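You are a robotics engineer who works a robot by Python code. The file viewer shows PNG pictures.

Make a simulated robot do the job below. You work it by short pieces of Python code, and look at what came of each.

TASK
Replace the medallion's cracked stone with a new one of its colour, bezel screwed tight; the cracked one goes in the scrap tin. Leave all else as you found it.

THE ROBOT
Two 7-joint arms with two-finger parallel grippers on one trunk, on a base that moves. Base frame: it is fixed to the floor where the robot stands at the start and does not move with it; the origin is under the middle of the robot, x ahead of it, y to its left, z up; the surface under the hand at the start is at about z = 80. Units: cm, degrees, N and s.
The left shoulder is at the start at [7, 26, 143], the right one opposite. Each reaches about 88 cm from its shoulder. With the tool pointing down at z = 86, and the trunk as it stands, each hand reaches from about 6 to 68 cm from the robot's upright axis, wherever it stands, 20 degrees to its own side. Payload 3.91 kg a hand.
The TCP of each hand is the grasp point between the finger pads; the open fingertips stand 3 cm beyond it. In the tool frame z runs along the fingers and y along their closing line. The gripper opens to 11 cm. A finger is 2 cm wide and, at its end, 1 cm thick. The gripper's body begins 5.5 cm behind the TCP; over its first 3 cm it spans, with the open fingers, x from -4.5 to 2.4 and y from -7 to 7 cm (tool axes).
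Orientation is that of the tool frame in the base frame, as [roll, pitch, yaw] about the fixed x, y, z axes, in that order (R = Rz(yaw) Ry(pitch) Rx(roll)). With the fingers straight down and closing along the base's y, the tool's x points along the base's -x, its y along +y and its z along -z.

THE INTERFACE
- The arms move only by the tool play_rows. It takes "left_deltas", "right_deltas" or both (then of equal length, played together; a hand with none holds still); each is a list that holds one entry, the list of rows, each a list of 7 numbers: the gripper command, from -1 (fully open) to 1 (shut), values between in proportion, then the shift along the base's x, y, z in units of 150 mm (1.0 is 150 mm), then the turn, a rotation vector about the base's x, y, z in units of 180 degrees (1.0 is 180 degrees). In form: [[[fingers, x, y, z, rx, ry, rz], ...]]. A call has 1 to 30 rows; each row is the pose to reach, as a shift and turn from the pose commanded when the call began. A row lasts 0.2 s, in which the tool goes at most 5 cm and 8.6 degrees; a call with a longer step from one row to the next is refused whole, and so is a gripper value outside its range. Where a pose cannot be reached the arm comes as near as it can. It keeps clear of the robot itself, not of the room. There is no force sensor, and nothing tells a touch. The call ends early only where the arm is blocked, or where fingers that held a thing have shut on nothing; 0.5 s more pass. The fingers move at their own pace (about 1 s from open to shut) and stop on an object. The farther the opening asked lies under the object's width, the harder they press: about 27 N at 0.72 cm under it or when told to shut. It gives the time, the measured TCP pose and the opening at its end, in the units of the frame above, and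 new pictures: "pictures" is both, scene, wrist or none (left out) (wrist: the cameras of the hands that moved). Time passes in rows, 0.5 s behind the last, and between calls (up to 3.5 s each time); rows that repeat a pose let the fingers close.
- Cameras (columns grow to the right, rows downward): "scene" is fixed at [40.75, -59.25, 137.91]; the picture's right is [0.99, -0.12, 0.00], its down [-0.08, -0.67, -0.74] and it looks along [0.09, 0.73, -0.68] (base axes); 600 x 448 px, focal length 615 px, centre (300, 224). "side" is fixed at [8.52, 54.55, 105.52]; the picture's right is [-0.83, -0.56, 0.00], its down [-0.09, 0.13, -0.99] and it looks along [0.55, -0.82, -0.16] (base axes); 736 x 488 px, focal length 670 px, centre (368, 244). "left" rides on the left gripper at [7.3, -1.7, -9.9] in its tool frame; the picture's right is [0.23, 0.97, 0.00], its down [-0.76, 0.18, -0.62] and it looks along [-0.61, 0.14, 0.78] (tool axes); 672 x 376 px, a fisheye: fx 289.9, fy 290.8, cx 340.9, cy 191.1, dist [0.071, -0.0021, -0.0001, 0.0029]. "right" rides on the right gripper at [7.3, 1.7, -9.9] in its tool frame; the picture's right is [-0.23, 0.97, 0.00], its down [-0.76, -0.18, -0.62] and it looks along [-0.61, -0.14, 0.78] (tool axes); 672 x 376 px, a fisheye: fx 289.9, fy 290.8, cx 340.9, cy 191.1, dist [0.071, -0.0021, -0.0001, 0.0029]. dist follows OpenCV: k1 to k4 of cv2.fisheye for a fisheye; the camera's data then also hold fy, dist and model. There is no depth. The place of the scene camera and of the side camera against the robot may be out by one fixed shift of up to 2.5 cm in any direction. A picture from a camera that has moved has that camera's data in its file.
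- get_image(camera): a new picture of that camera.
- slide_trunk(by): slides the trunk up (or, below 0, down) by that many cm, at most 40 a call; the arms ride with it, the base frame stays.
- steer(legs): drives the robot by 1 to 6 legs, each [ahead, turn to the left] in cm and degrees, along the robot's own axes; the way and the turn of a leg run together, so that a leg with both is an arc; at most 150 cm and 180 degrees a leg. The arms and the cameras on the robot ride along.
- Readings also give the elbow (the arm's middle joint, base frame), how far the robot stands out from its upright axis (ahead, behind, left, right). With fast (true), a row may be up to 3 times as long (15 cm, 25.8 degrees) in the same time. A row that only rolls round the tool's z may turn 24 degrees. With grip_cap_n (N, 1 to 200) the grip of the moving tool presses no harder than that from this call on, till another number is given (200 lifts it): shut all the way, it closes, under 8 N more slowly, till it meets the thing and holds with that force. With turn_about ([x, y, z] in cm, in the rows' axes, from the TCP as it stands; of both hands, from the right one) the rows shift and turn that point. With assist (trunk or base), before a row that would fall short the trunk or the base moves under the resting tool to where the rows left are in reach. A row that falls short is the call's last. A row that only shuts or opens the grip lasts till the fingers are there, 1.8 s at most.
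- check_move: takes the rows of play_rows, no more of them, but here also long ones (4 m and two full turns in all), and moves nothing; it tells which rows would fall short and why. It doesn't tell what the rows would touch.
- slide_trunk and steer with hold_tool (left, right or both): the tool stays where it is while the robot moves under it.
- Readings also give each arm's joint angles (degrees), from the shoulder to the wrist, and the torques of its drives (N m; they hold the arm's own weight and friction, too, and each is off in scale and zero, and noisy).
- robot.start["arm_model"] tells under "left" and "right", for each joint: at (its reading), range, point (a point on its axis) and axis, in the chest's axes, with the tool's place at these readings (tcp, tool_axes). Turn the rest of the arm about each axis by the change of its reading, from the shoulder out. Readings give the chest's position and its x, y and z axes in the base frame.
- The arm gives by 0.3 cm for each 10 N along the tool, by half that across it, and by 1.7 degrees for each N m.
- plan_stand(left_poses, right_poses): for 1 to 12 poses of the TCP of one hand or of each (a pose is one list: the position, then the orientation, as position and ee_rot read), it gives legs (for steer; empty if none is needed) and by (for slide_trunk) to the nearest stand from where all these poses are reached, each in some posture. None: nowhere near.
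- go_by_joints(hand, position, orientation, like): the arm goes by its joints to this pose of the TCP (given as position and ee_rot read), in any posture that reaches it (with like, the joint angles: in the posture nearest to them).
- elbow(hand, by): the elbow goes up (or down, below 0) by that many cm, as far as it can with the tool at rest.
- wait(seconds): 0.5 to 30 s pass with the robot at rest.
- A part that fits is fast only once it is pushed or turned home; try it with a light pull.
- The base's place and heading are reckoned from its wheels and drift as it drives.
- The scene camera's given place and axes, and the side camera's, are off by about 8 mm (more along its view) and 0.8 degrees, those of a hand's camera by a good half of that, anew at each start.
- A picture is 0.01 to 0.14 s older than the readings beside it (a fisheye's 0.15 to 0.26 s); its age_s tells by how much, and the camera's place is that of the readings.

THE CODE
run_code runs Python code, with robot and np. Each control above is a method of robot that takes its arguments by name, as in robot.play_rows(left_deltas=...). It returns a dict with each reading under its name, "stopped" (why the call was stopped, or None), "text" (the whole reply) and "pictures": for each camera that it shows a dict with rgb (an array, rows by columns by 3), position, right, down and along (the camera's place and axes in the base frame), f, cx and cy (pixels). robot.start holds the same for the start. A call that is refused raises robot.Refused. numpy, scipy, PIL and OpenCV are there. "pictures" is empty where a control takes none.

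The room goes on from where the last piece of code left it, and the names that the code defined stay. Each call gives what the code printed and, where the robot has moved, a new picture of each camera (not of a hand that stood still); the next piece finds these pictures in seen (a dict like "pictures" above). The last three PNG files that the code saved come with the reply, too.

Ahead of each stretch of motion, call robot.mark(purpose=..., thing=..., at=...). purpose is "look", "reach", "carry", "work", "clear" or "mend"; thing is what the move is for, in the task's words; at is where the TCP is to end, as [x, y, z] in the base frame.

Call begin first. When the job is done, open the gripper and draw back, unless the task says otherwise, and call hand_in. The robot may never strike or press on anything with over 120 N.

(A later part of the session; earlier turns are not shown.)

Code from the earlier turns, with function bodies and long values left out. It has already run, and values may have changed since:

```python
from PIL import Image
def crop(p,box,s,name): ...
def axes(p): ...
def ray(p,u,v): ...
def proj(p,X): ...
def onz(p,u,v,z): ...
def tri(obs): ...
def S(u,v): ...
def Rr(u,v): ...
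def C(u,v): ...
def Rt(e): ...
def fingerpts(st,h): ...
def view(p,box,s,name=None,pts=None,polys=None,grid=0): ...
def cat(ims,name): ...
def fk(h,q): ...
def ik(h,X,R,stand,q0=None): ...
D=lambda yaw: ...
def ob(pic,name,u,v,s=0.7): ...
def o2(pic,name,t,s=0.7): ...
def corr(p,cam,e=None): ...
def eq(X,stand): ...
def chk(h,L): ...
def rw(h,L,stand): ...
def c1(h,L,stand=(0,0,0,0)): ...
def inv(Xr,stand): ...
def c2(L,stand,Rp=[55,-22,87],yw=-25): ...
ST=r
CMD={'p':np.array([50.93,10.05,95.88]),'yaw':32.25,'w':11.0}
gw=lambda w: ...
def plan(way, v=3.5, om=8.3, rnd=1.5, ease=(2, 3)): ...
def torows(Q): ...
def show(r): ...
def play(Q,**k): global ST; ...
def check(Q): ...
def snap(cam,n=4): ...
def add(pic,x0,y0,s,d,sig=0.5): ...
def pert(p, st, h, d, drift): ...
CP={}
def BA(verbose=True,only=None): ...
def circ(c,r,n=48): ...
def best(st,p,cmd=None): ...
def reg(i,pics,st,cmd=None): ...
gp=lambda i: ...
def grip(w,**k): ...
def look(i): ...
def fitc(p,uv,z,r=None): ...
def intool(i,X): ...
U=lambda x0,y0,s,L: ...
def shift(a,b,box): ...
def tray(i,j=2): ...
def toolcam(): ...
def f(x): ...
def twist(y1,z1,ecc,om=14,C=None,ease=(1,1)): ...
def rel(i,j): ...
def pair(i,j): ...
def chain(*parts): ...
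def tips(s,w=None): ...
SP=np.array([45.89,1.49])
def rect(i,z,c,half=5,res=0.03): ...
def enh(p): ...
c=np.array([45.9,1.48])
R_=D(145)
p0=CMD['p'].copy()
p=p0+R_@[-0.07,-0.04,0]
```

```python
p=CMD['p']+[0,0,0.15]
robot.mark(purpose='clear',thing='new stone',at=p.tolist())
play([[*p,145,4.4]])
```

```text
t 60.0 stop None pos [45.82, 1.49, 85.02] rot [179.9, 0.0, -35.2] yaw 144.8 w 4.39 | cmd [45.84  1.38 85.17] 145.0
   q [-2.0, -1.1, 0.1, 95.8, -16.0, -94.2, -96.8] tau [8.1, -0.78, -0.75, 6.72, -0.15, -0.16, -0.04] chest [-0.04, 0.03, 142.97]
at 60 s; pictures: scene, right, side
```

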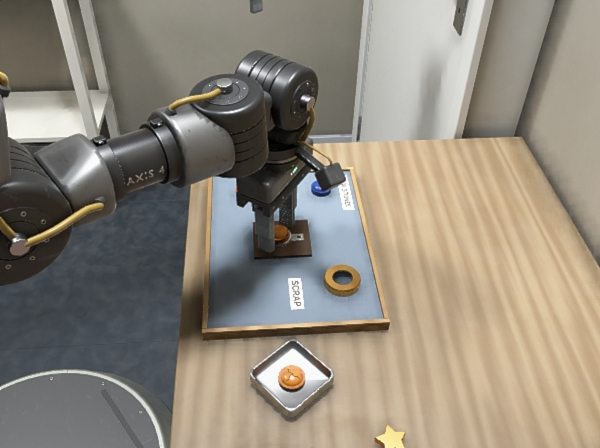

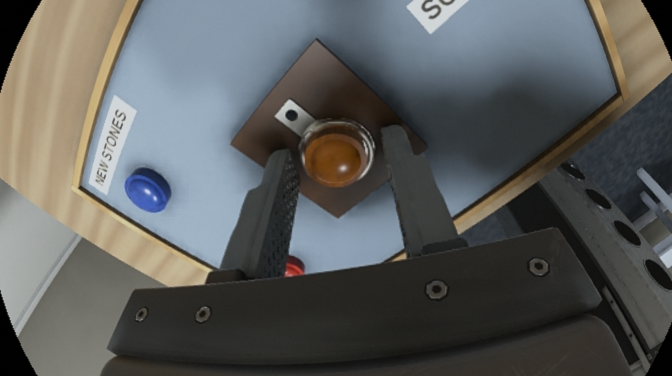

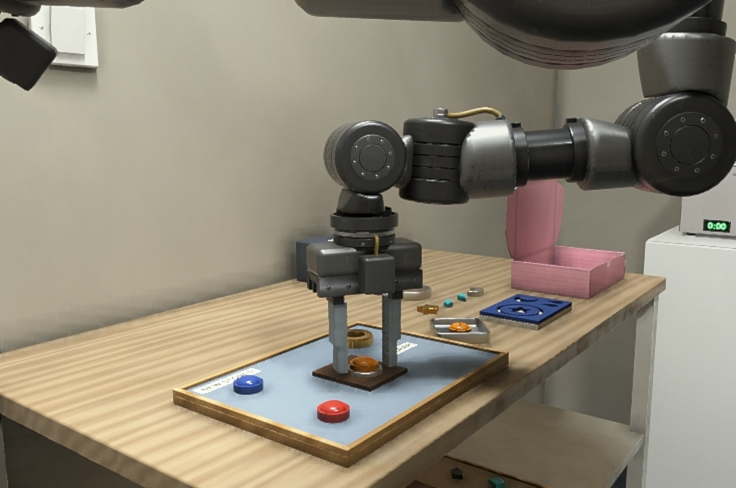

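```python
s=look(30)
cat([view(CP['r18'],(270,85,410,215),6),view(CP['r30'],(270,85,410,215),6)],'a.png')
cat([view(CP['si18'],(335,340,395,385),13),view(CP['si30'],(335,340,395,385),13)],'b.png')
```

```text
tcp 30 [45.74  1.46 85.03] [179.88   0.04 -35.23]
at 60 s; pictures: a.png, b.png
```

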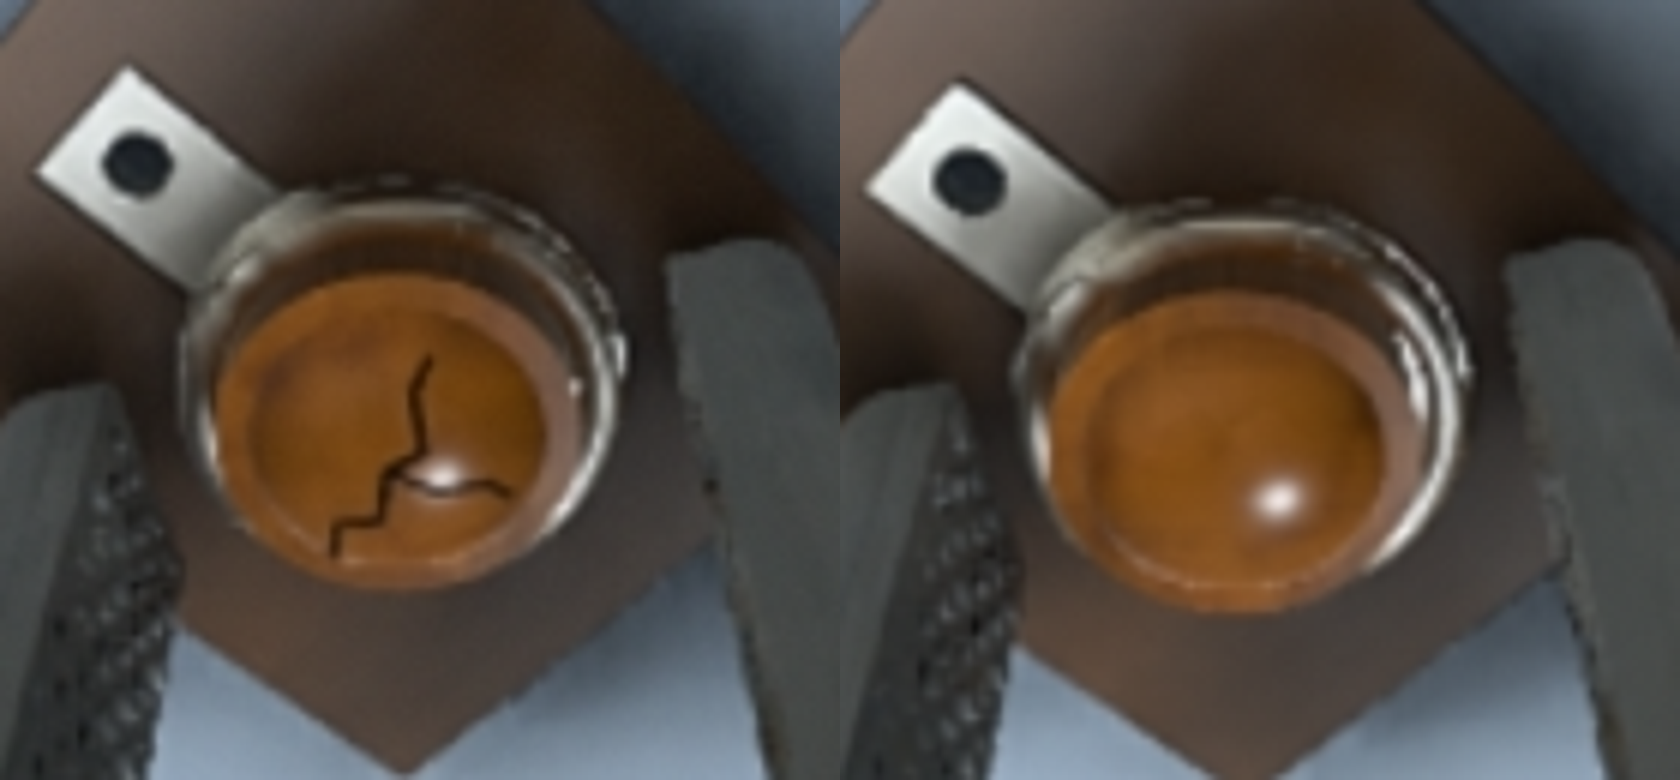

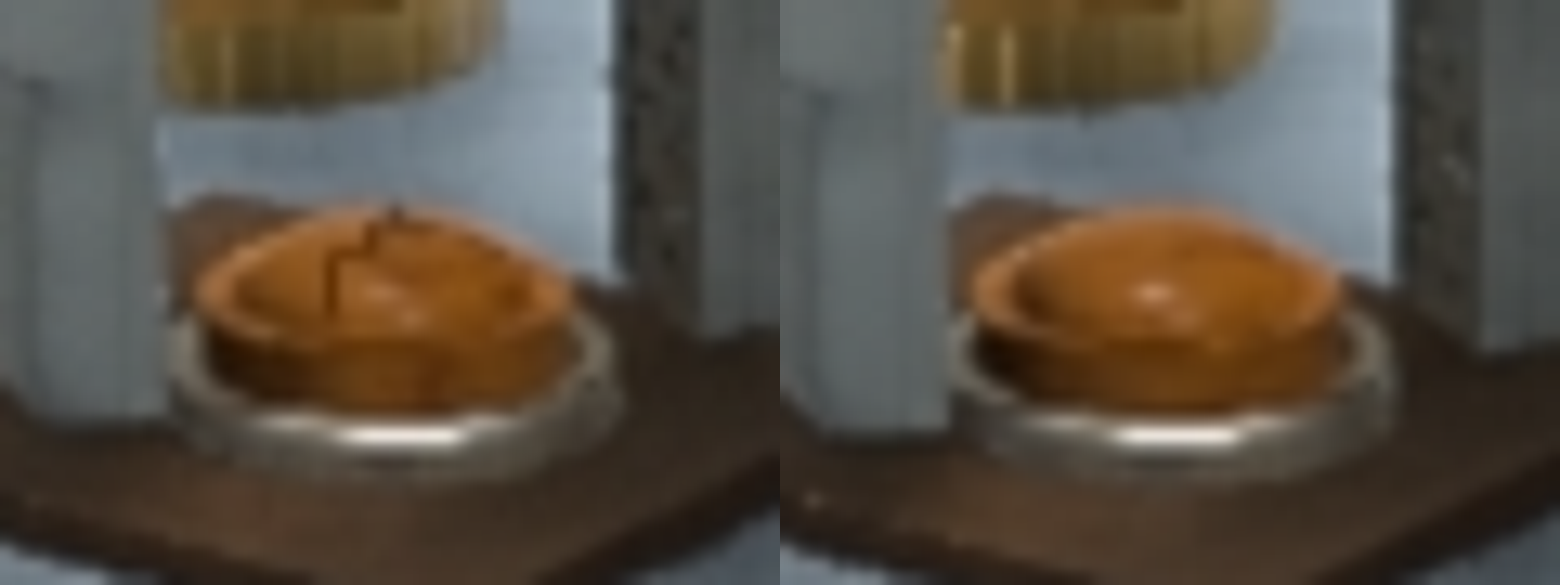

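```python
p=CMD['p'].copy();BG=np.array([53.2,-7.08])
Q=chain(lambda:plan([([p[0],p[1],87.0],145,4.8),([*BG,86.7],145,6.2),([*BG,84.9],145,6.2)],v=2.6,rnd=1.2,ease=(1,2)),[[*BG,84.46,145,6.0]]);t=check(Q);print(t,Q)
pl=[circ([53.2,-7.03,82.35],2.13),circ([53.2,-7.03,82.35],1.28)]
cat([view(CP['sc25'],(315,255,370,305),12,polys=pl),view(CP['si25'],(328,318,383,358),12,polys=pl)],'c.png')
if 'every row' in t:
    robot.mark(purpose='reach',thing='bezel',at=[*BG,84.4]);play(Q)
```

```text
every row is in reach [[ 45.86   1.35  86.27 145.     4.65]
 [ 46.88   0.17  86.96 145.     5.  ]
 [ 48.38  -1.55  86.9  145.     5.28]
 [ 49.88  -3.27  86.84 145.     5.57]
 [ 51.38  -4.99  86.77 145.     5.85]
 [ 52.84  -6.66  86.64 145.     6.13]
 [ 53.19  -7.07  85.65 145.     6.2 ]
 [ 53.2   -7.08  84.9  145.     6.2 ]
 [ 53.2   -7.08  84.46 145.     6.  ]]
t 62.4 stop None pos [53.25, -6.99, 84.5] rot [179.4, 0.0, -35.1] yaw 144.9 w 5.9 | cmd [53.2  -7.08 84.46] 145.0
   q [2.4, 0.1, 18.6, 90.0, -19.9, -92.9, -111.4] tau [9.53, 2.31, -1.16, 6.99, -0.08, -0.07, -0.03] chest [-0.03, 0.04, 142.97]
at 62 s; pictures: scene, right, side, c.png
```

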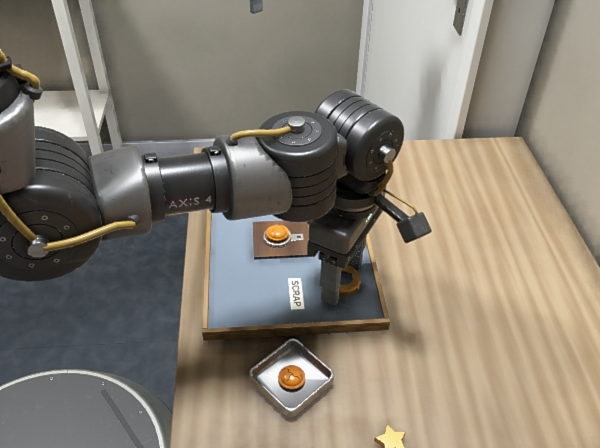

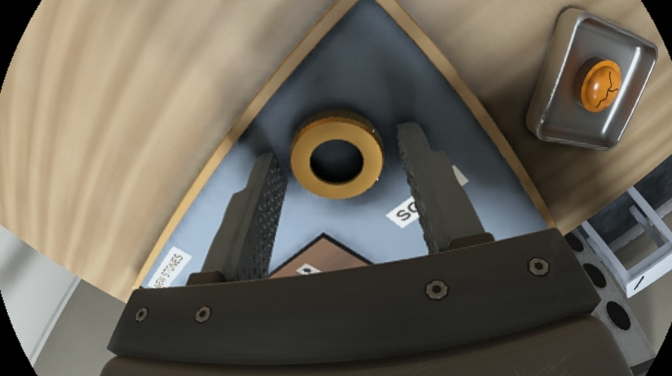

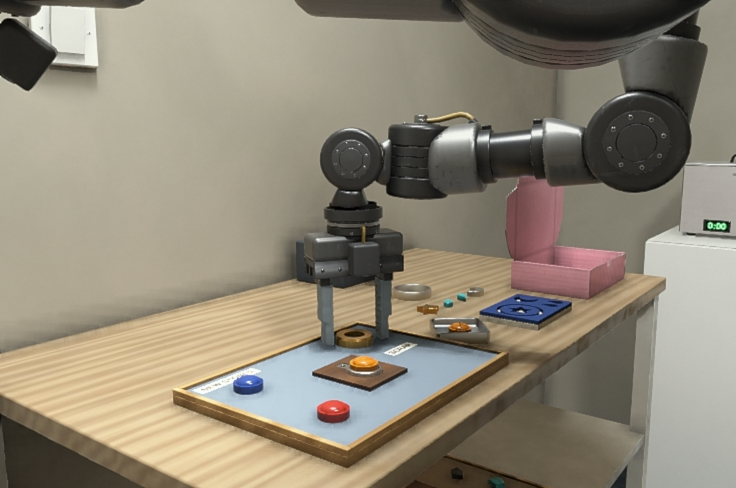

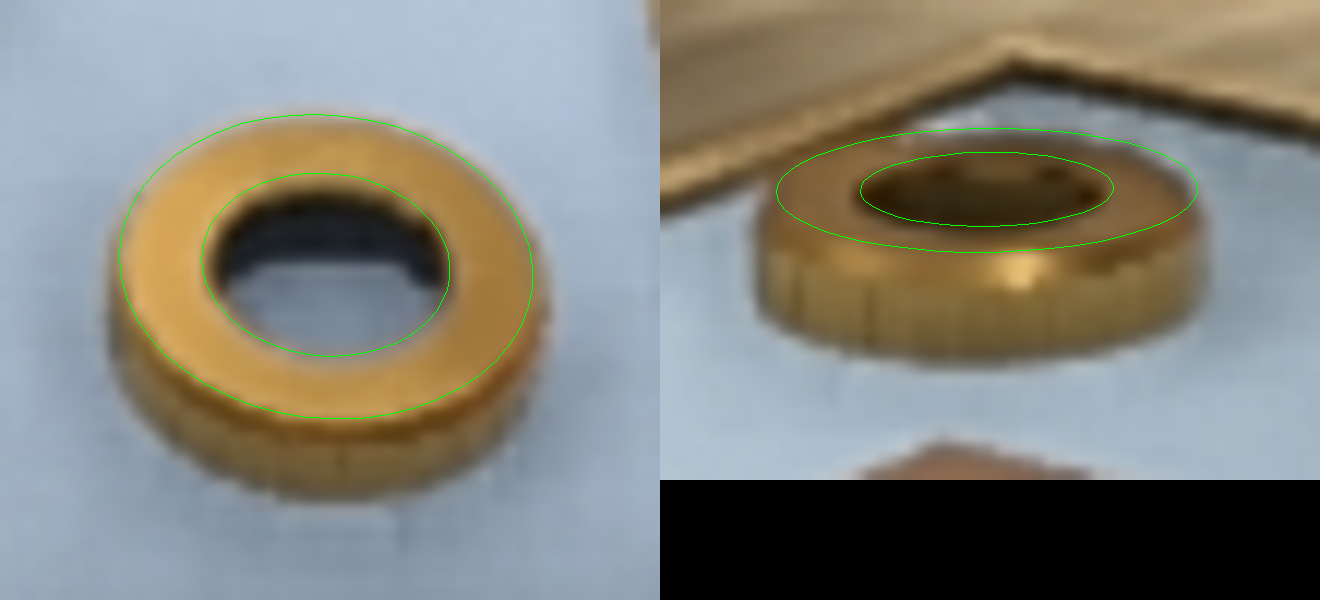

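```python
s=look(31)
c=s['right_position'];pl=[circ(c-[0,0,1.96],2.13),circ(c-[0,0,1.96],1.28)]
cat([view(CP['r13'],(270,95,410,215),6),view(CP['r31'],(270,95,410,215),6,polys=pl)],'a.png')
view(CP['si31'],(310,305,400,360),14,'b.png',polys=pl+tips(s))
```

```text
tcp 31 [53.24 -6.95 84.51] [179.47   0.01 -35.09]
at 62 s; pictures: a.png, b.png
```

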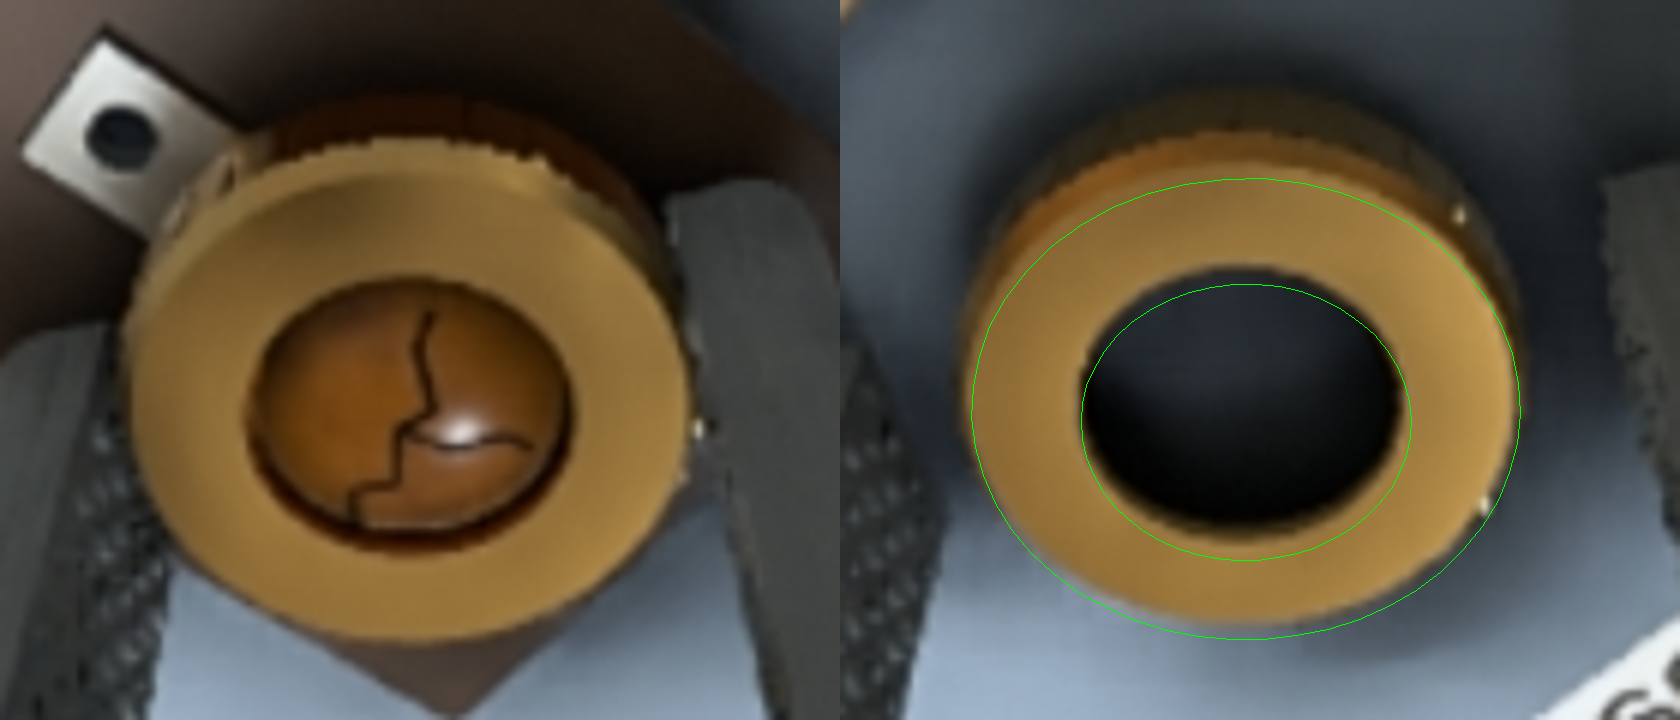

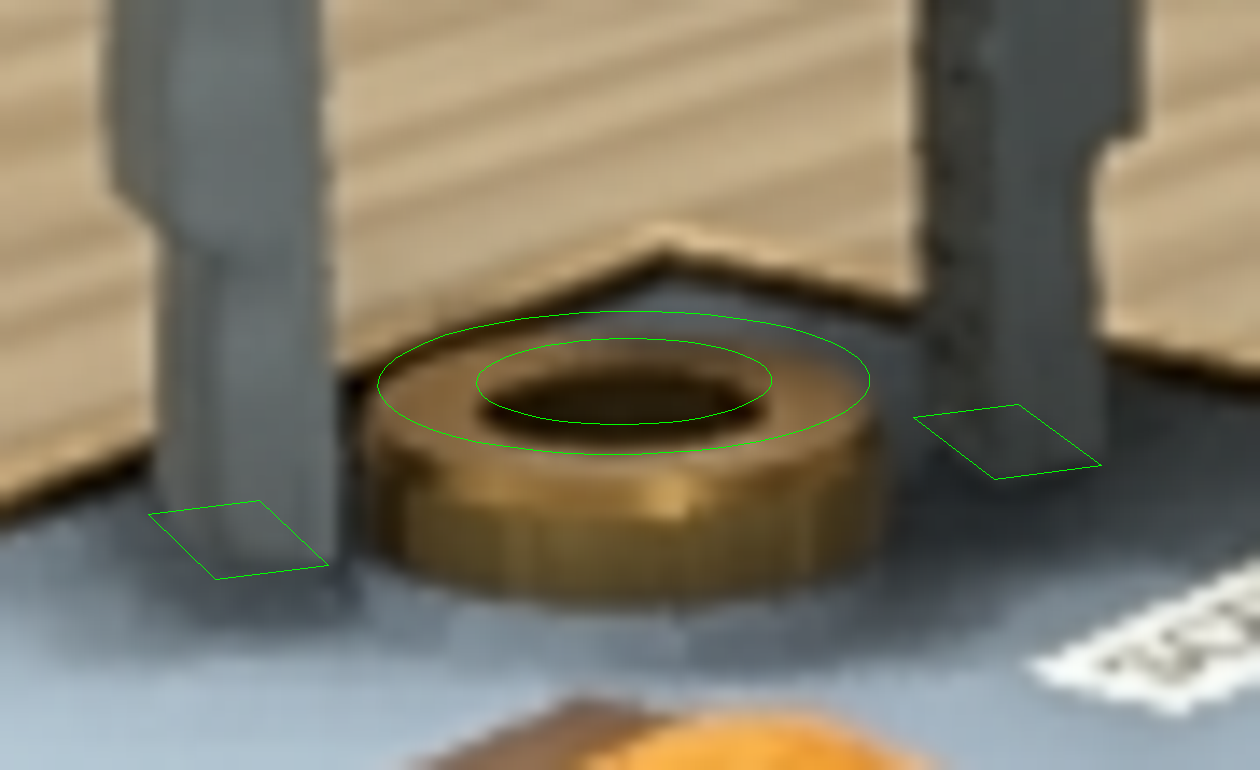

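```python
p=CMD['p']+[0,0,-0.12];MP=np.array([45.93,1.42])
G=[[*p,145,5.4],[*p,145,0]]
for yw in(250,245,238,230):
    Q=chain(G,[[p[0],p[1],84.8,147,0]],lambda:plan([([p[0]-0.1,p[1]+0.1,87.2],163,0),([*MP,87.2],yw-16,0),([*MP,86.1],yw,0)],v=1.8,om=8.4,rnd=1.0,ease=(0,1)))
    t=check(np.r_[Q,[[*MP,85,yw,0]]]);print(yw,t)
    if 'every row' in t:break
print(Q)
if 'every row' in t:
    robot.mark(purpose='reach',thing='bezel',at=p.tolist());play(Q[:2],grip_cap_n=200);look(32)
    if 4.2<ST['right_width']<4.7:
        robot.mark(purpose='carry',thing='bezel',at=[*MP,85.15]);play(Q[2:])
```

```text
250 every row is in reach
[[ 53.2   -7.08  84.34 145.     5.4 ]
 [ 53.2   -7.08  84.34 145.     0.  ]
 [ 53.2   -7.08  84.8  147.     0.  ]
 [ 53.15  -7.03  86.04 155.24   0.  ]
 [ 52.98  -6.84  87.09 163.48   0.  ]
 [ 52.22  -5.95  87.2  171.72   0.  ]
 [ 51.39  -4.97  87.2  179.96   0.  ]
 [ 50.56  -4.    87.2  188.2    0.  ]
 [ 49.72  -3.02  87.2  196.44   0.  ]
 [ 48.89  -2.05  87.2  204.68   0.  ]
 [ 48.06  -1.07  87.2  212.92   0.  ]
 [ 47.23  -0.1   87.2  221.16   0.  ]
 [ 46.4    0.87  87.2  229.4    0.  ]
 [ 45.94   1.41  86.95 237.64   0.  ]
 [ 45.93   1.42  86.38 245.88   0.  ]
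 [ 45.93   1.42  86.1  250.     0.  ]]
t 63.5 stop None pos [53.23, -7.04, 84.36] rot [179.4, 0.0, -35.1] yaw 144.9 w 4.43 | cmd [53.2  -7.08 84.34] 145.0
   q [2.5, 0.1, 18.6, 89.7, -19.9, -92.8, -111.3] tau [9.85, 2.52, -1.07, 5.9, 0.04, 0.03, 0.0] chest [-0.03, 0.03, 142.97]
tcp 32 [53.23 -7.07 84.41] [179.46   0.06 -35.09]
t 66.8 stop None pos [45.99, 1.48, 86.0] rot [179.8, 0.1, 69.8] yaw 249.8 w 4.4 | cmd [45.93  1.42 86.1 ] 250.0
   q [3.7, -6.7, 17.5, 91.8, -67.9, -98.4, -167.0] tau [10.36, -1.3, -1.21, 5.9, 0.04, -0.08, -0.05] chest [-0.05, 0.02, 142.97]
at 67 s; pictures: scene, right, side
```

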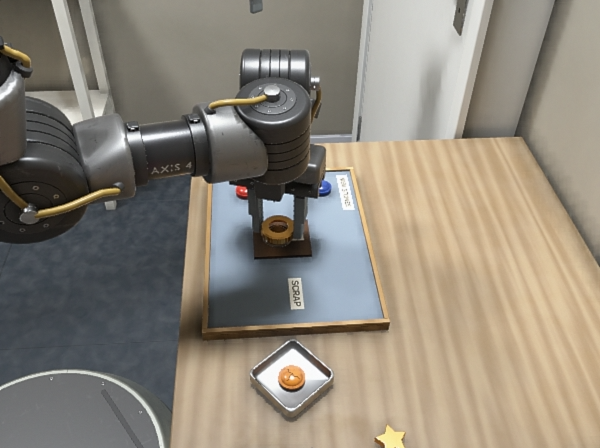

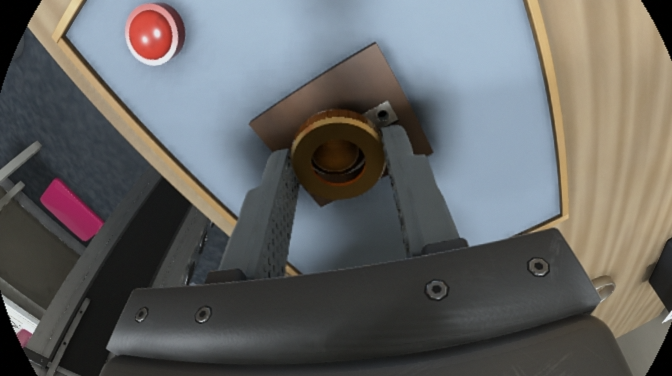

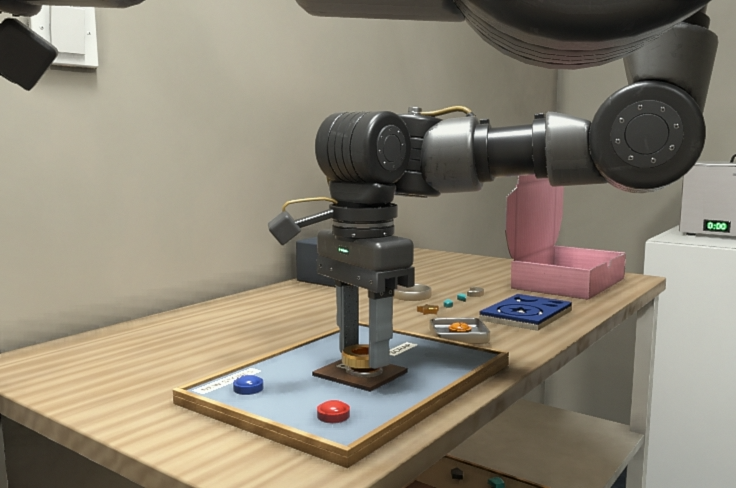

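```python
s=look(33)
c=s['right_position'];pl=[circ(c-[0,0,2.04],2.13),circ(c-[0,0,2.04],1.28),circ([c[0],c[1],81.65],1.9),circ([c[0],c[1],82.6],1.5)]
cat([view(CP['r32'],(270,95,410,215),6),view(CP['r33'],(270,95,410,215),6,polys=pl)],'a.png')
cat([view(CP['si33'],(335,330,395,385),13,polys=pl),view(CP['sc33'],(250,205,310,255),13,polys=pl)],'b.png')
A,B=rect('r30',81.65,SP),rect('r33',81.65,SP)
cat([Image.fromarray(a).resize((668,668)) for a in(A,B)],'c.png')
```

```text
tcp 33 [46.01  1.47 86.  ] [179.74   0.09  69.74]
at 67 s; pictures: a.png, b.png, c.png
```

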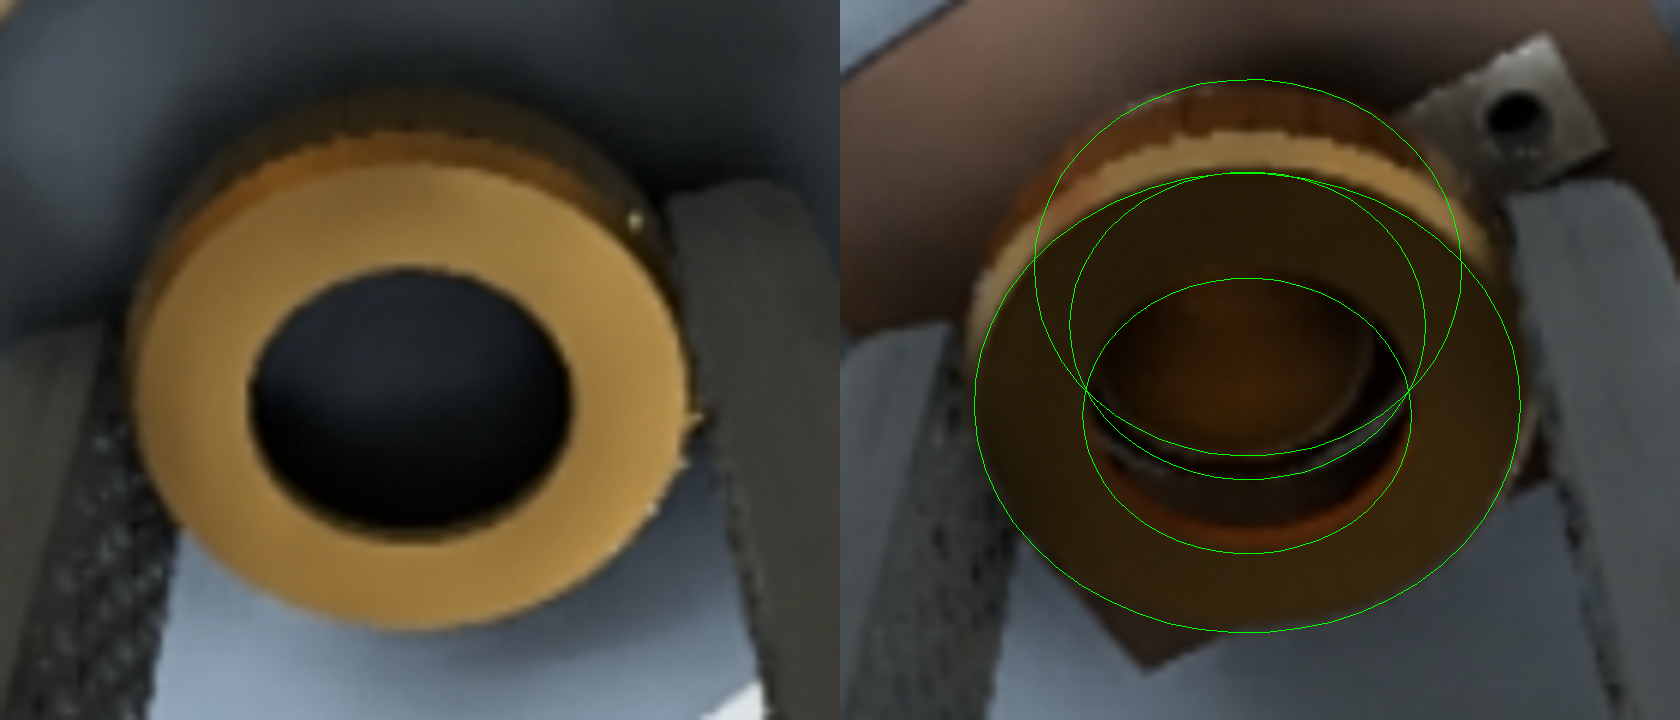

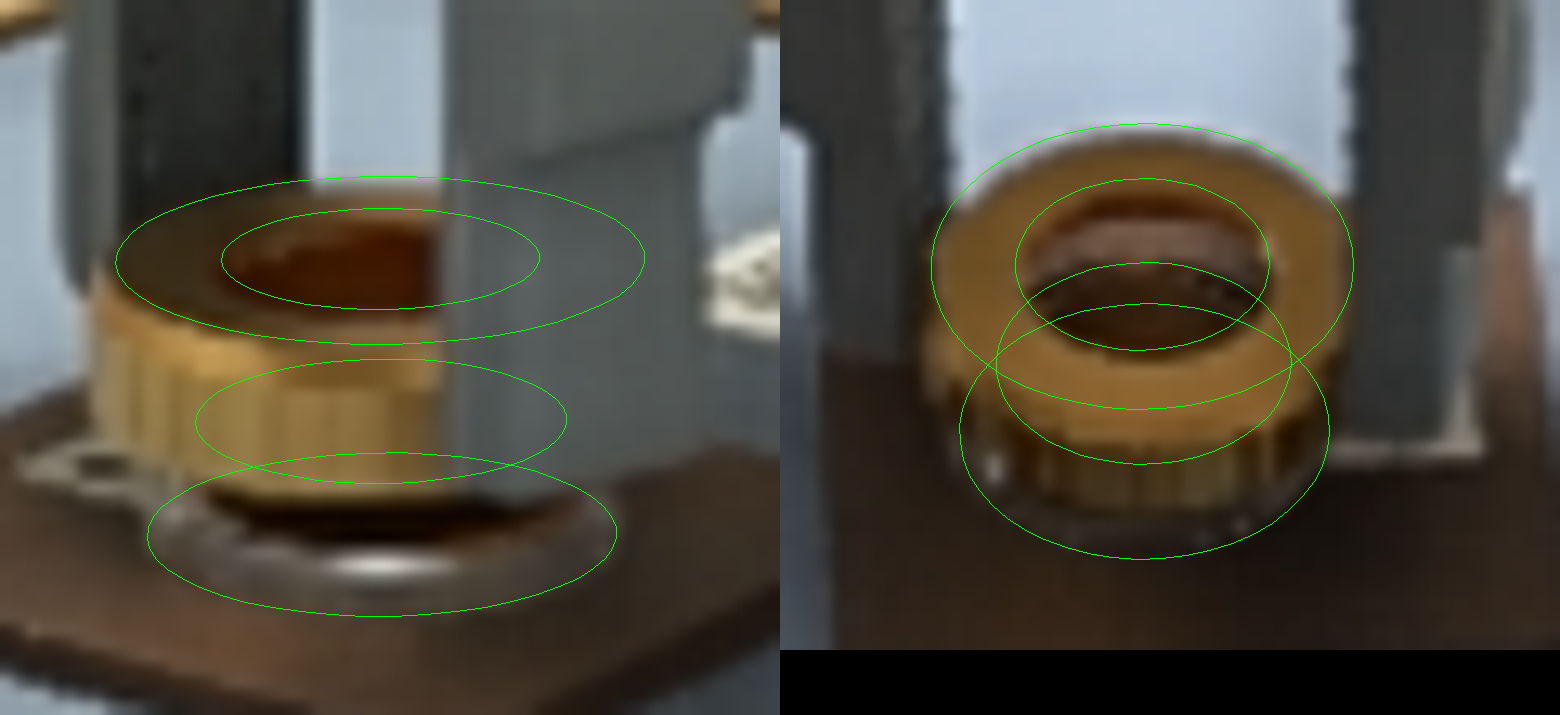

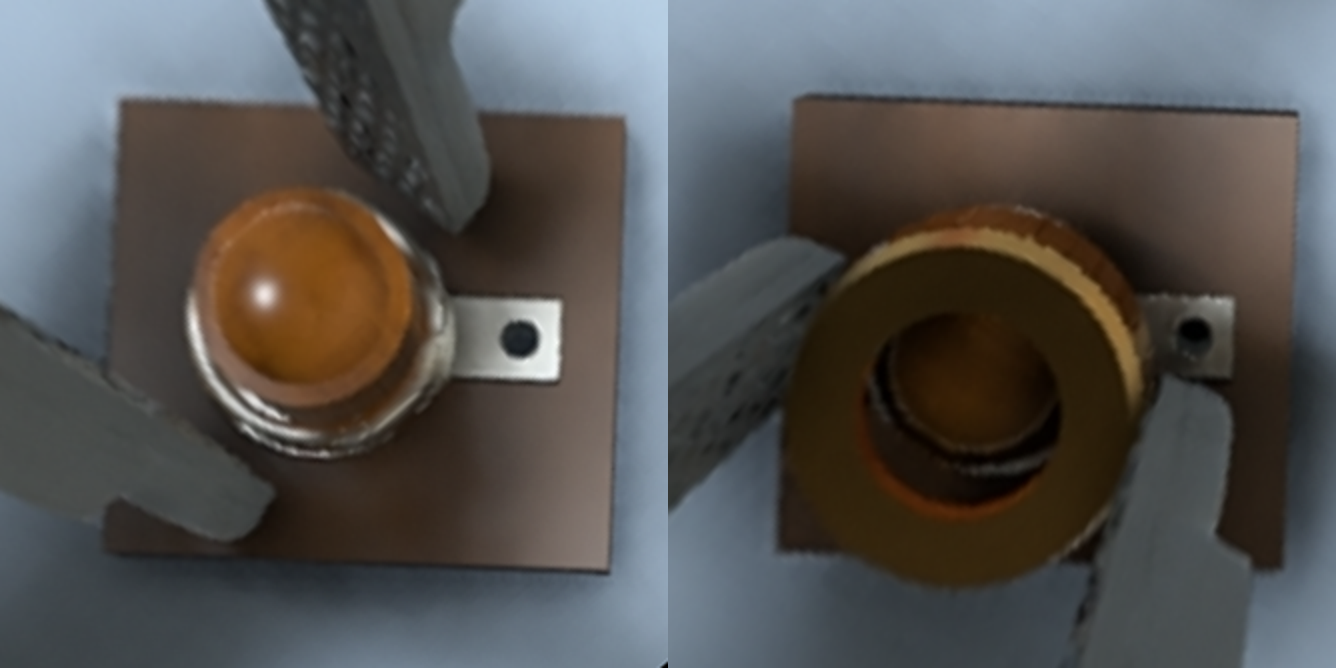

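```python
MP=CMD['p'][:2]+[-0.13,0.09]
robot.mark(purpose='carry',thing='bezel',at=[*MP,85.17])
play([[*MP,z,250,0] for z in(85.9,85.6,85.35,85.17)])
```

```text
t 68.0 stop None pos [45.85, 1.62, 85.23] rot [179.5, 0.2, 69.8] yaw 249.8 w 4.4 | cmd [45.8   1.51 85.17] 250.0
   q [3.4, -4.3, 13.8, 90.2, -67.1, -95.9, -164.0] tau [10.47, -0.67, -1.93, 4.79, -0.03, 0.49, 0.12] chest [-0.08, -0.01, 142.98]
at 68 s; pictures: scene, right, side
```

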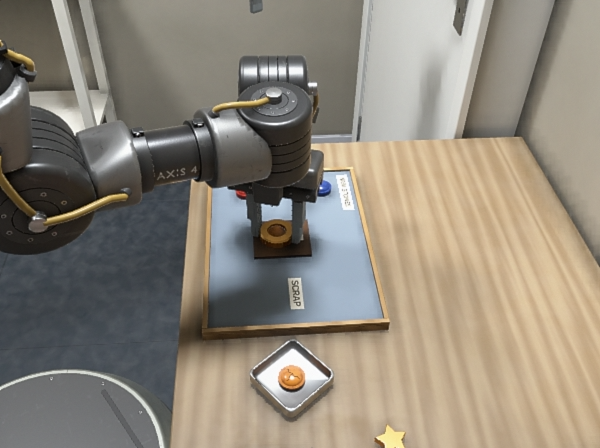

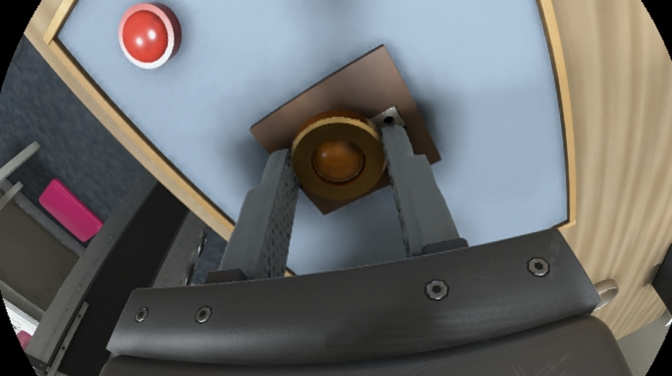

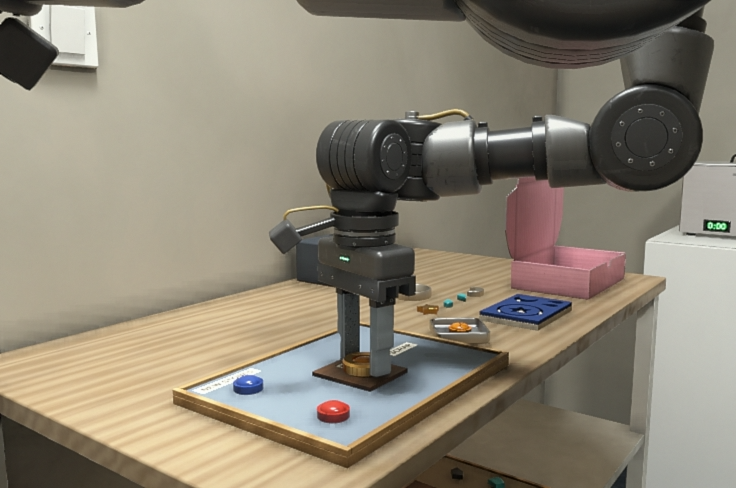

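```python
s=look(34);pair(15,34);tray(34,30)
print(shift(CP['r33'],CP['r34'],(310,114,370,135)))
```

```text
tcp 34 [45.81  1.56 85.21] [179.6    0.16  69.74]
trayNR [0.58 0.14 0.77]; trayFR [-0.17 -0.12  0.99]; star [ 0. -0.  1.]; stone None; trayNL [-0.04  0.13  1.  ]; trayFL [-0.12  0.03  1.  ]; box [0.01 0.01 1.  ]; 
[0.04 0.13 0.98]
at 68 s; pictures: a.png, b.png
```

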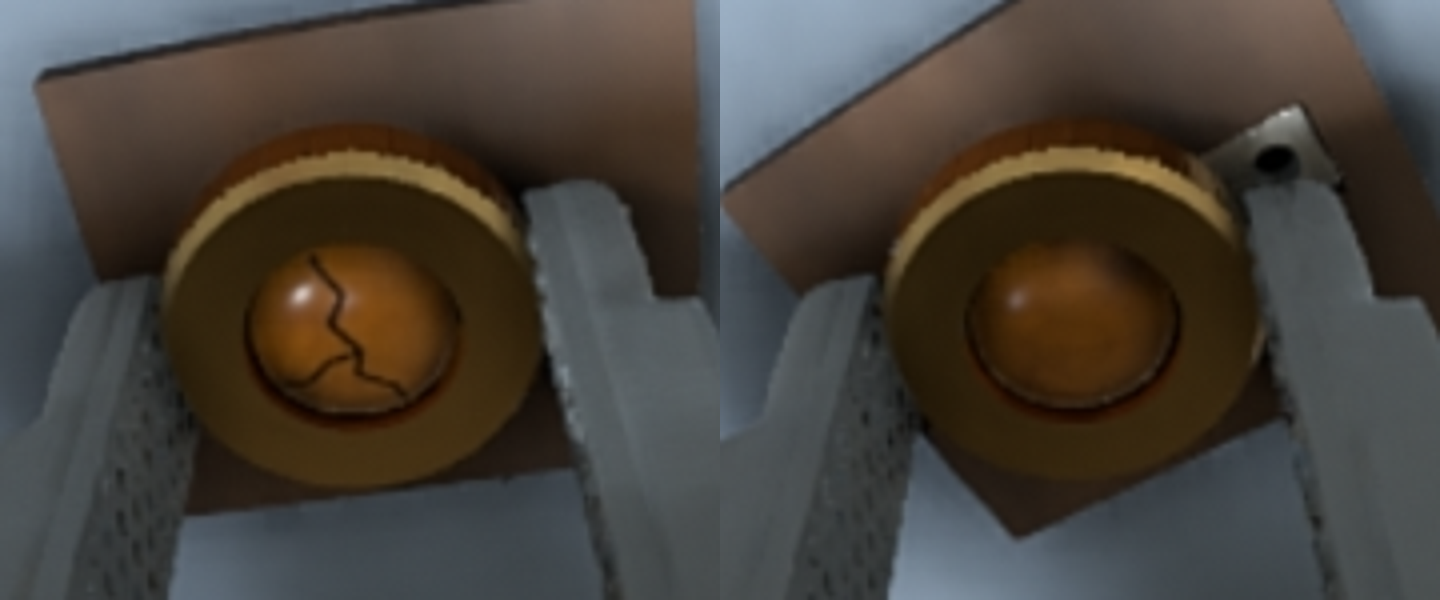

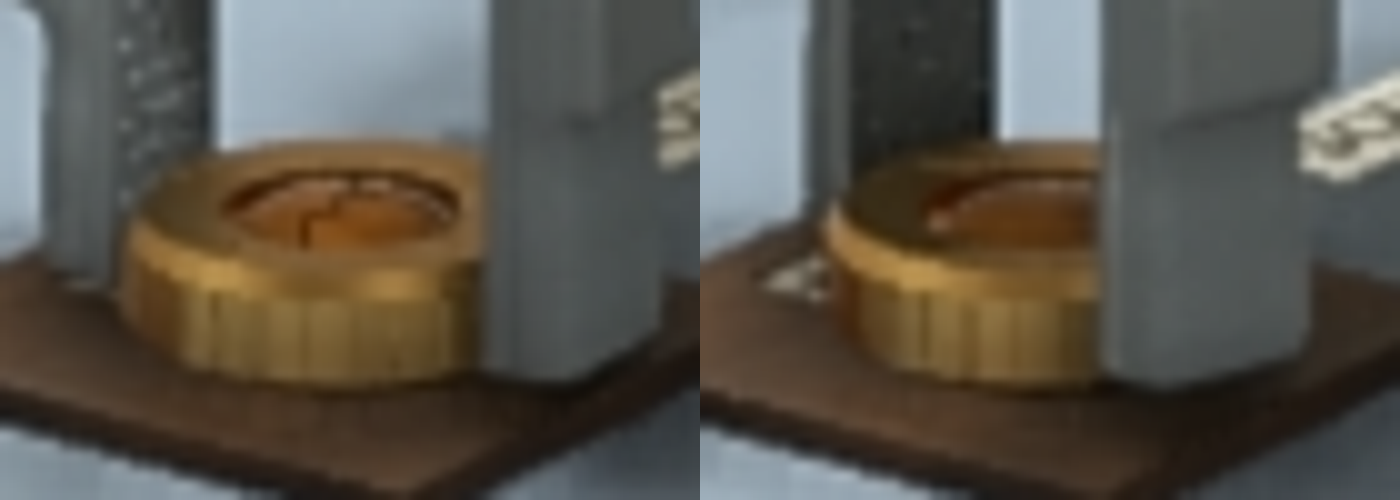

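```python
Q=twist(-150,85.02,0.0,om=15,C=MP+[0.05,-0.03],ease=(3,2));t=check(np.r_[Q[1:],[np.r_[Q[-1,:3],-165,0]]]);print(len(Q),t)
if 'every row' in t:
    robot.mark(purpose='work',thing='bezel',at=Q[-1,:3].tolist());play(Q)
```

```text
Traceback (most recent call last):
  File "code69", line 2, in <module>
    Q=twist(-150,85.02,0.0,om=15,C=MP+[0.05,-0.03],ease=(3,2));t=check(np.r_[Q[1:],[np.r_[Q[-1,:3],-165,0]]]);print(len(Q),t)
                                                                 ~~~~~^^^^^^^^^^^^^^^^^^^^^^^^^^^^^^^^^^^^^^^
  File "code16", line 32, in check
    def check(Q): return robot.check_move(right_deltas=[torows(Q)])['text']
                         ~~~~~~~~~~~~~~~~^^^^^^^^^^^^^^^^^^^^^^^^^^
Refused: -2.3055555555555554 is not a number from -2.22222 to 2.22222
at 68 s; pictures: none, as the robot has not moved
```

```python
s=look(35);tray(35,34)
cat([view(enh(CP['r%d'%i]),(305,130,375,195),6) for i in(3,11,34,35)],'a.png')
cat([view(CP['si%d'%k],(338,342,392,384),8) for k in(3,11,34,35)],'b.png')
```

```text
tcp 35 [45.81  1.56 85.21] [179.6    0.16  69.74]
trayNR [0. 0. 1.]; trayFR [-0.01  0.    1.  ]; star [-0.  0.  1.]; stone [-0.32 -0.83  1.  ]; trayNL [ 0.01 -0.01  1.  ]; trayFL [-0.01  0.    1.  ]; box [-0. -0.  1.];
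at 68 s; pictures: a.png, b.png
```

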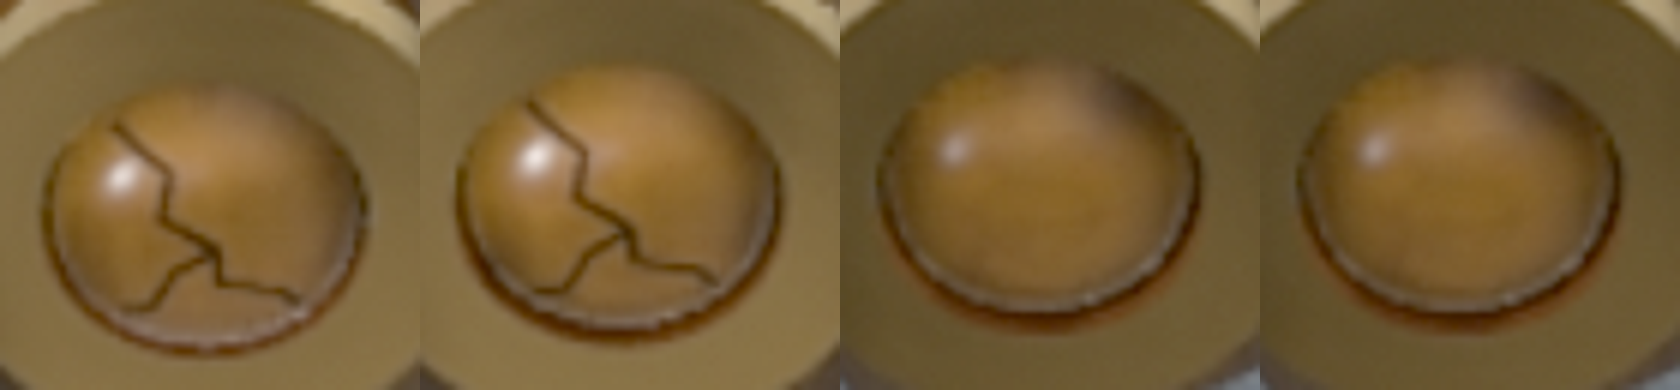

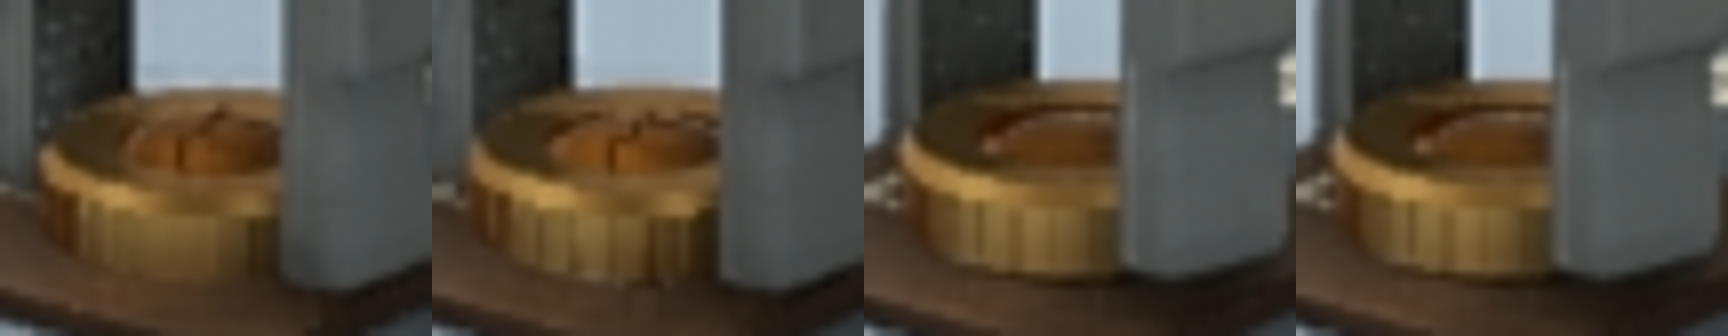

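```python
Q=twist(-145,85.02,0.0,om=15,C=MP+[0.05,-0.03],ease=(3,2));t=check(Q);print(len(Q),t)
if 'every row' in t:
    robot.mark(purpose='work',thing='bezel',at=Q[-1,:3].tolist());play(Q)
    s=look(35);tray(35,34)
    cat([view(enh(CP['r%d'%i]),(305,130,375,195),6) for i in(3,11,34,35)],'a.png')
    cat([view(CP['si%d'%k],(338,342,392,384),8) for k in(3,11,34,35)],'b.png')
```

```text
29 every row is in reach
t 74.1 stop None pos [45.79, 1.39, 85.1] rot [179.7, -0.2, 34.6] yaw -145.4 w 4.4 | cmd [45.85  1.48 85.02] -145.0
   q [4.5, 4.1, -25.3, 89.7, 69.1, -95.6, 133.6] tau [9.02, -1.55, -0.43, 4.96, -0.01, 0.01, -0.01] chest [-0.09, 0.05, 142.95]
tcp 35 [45.75  1.48 85.06] [179.76  -0.21  34.57]
trayNR None; trayFR [-0.02  0.06  1.  ]; star [0.01 0.01 1.  ]; stone [-0.99 -3.02  0.99]; trayNL [-0.02  0.02  1.  ]; trayFL [-0.01  0.03  1.  ]; box [-0.01 -0.02  1.  ];
at 74 s; pictures: scene, right, side, a.png, b.png
```

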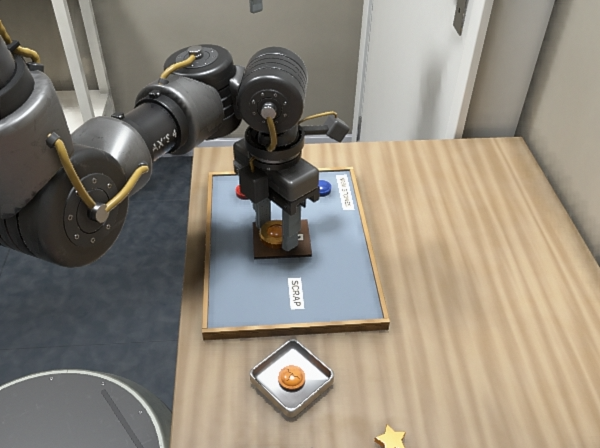

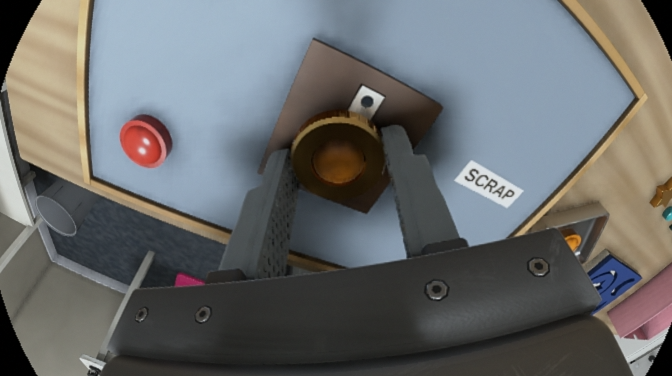

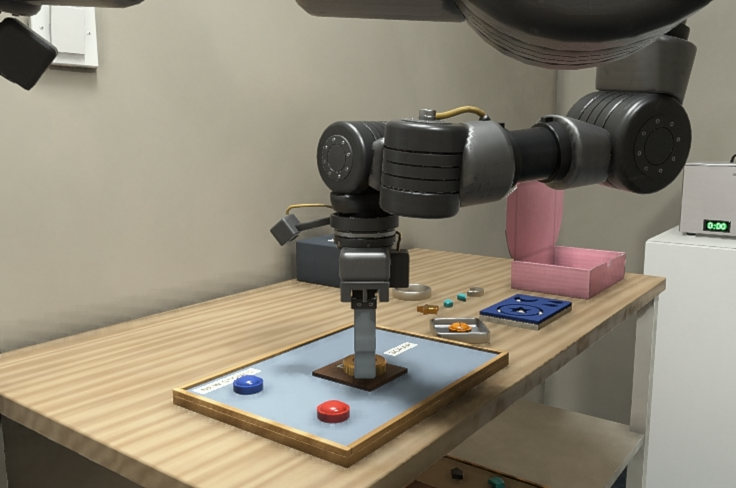

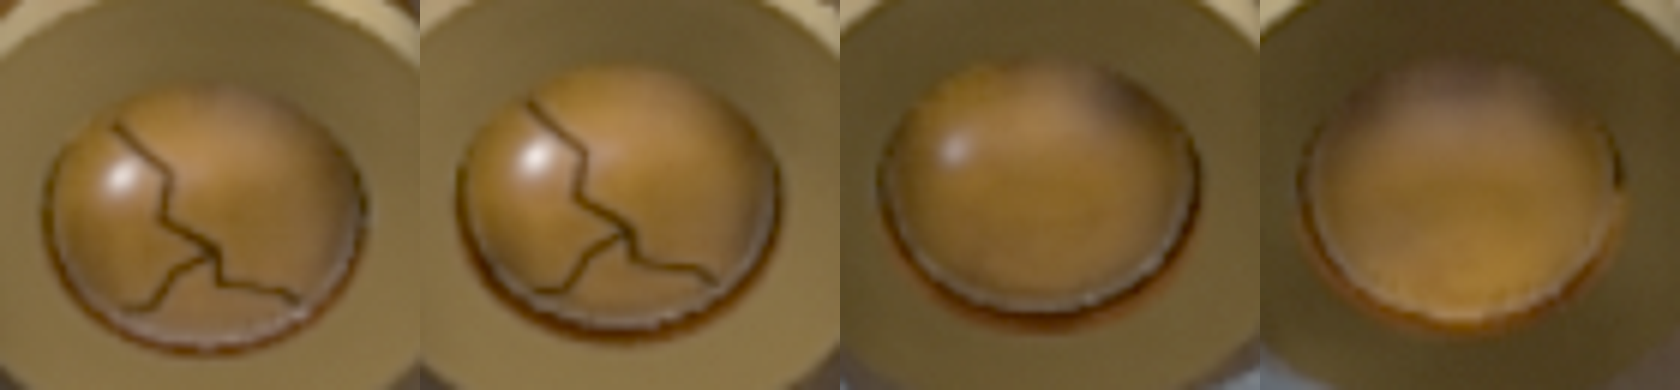

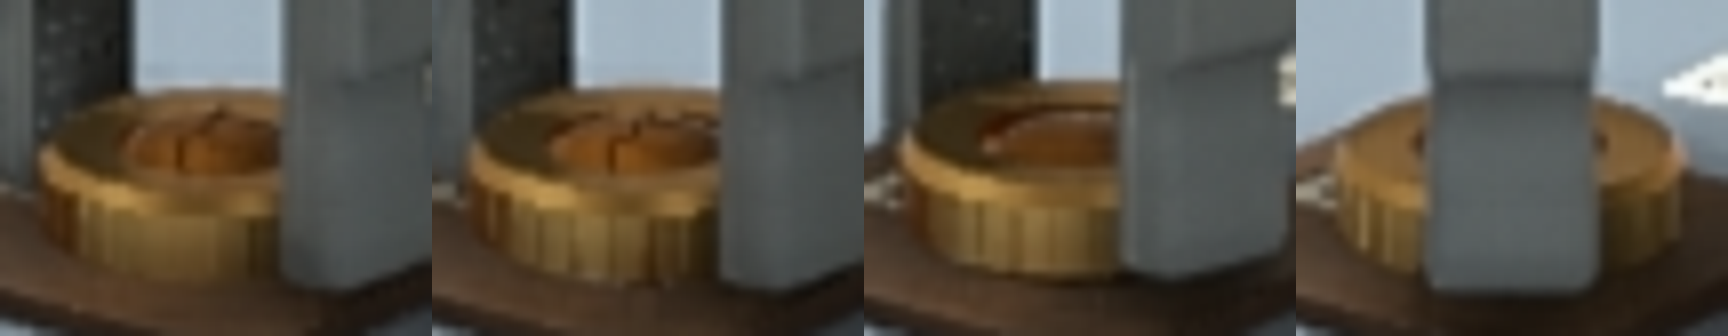

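```python
p=CMD['p'].copy()
Q=chain([[*p,-145,5.8]],lambda:plan([([p[0]+0.03,p[1],85.02],215,5.8)],om=22,ease=(2,2)));Q=np.r_[Q,[np.r_[Q[-1,:4],0]]];t=check(Q);print(len(Q),t)
if 'every row' in t:
    robot.mark(purpose='work',thing='bezel',at=Q[-1,:3].tolist());play(Q);look(36);tray(36,35)
    print('in hand',shift(CP['r35'],CP['r36'],(310,114,370,200)))
    pair(35,36)
```

```text
21 every row is in reach
t 79.6 stop None pos [45.87, 1.56, 84.88] rot [179.8, -0.1, 35.0] yaw 215.0 w 4.43 | cmd [45.88  1.48 85.02] 215.0
   q [4.0, -4.0, 14.2, 89.1, -70.5, -95.4, -126.2] tau [10.33, -0.08, -1.9, 5.47, -0.05, 0.08, 0.04] chest [0.04, 0.08, 142.92]
tcp 36 [45.81  1.49 84.88] [179.81  -0.11  34.96]
trayNR [ 1.44 -0.03  0.43]; trayFR [-0.01 -0.04  1.  ]; star [-0.02 -0.01  1.  ]; stone None; trayNL [-0.05  0.03  1.  ]; trayFL [-0.03 -0.03  1.  ]; box [-0.01 -0.    1.  ]; 
in hand [0.04 1.38 0.93]
at 80 s; pictures: scene, side, a.png, b.png
```

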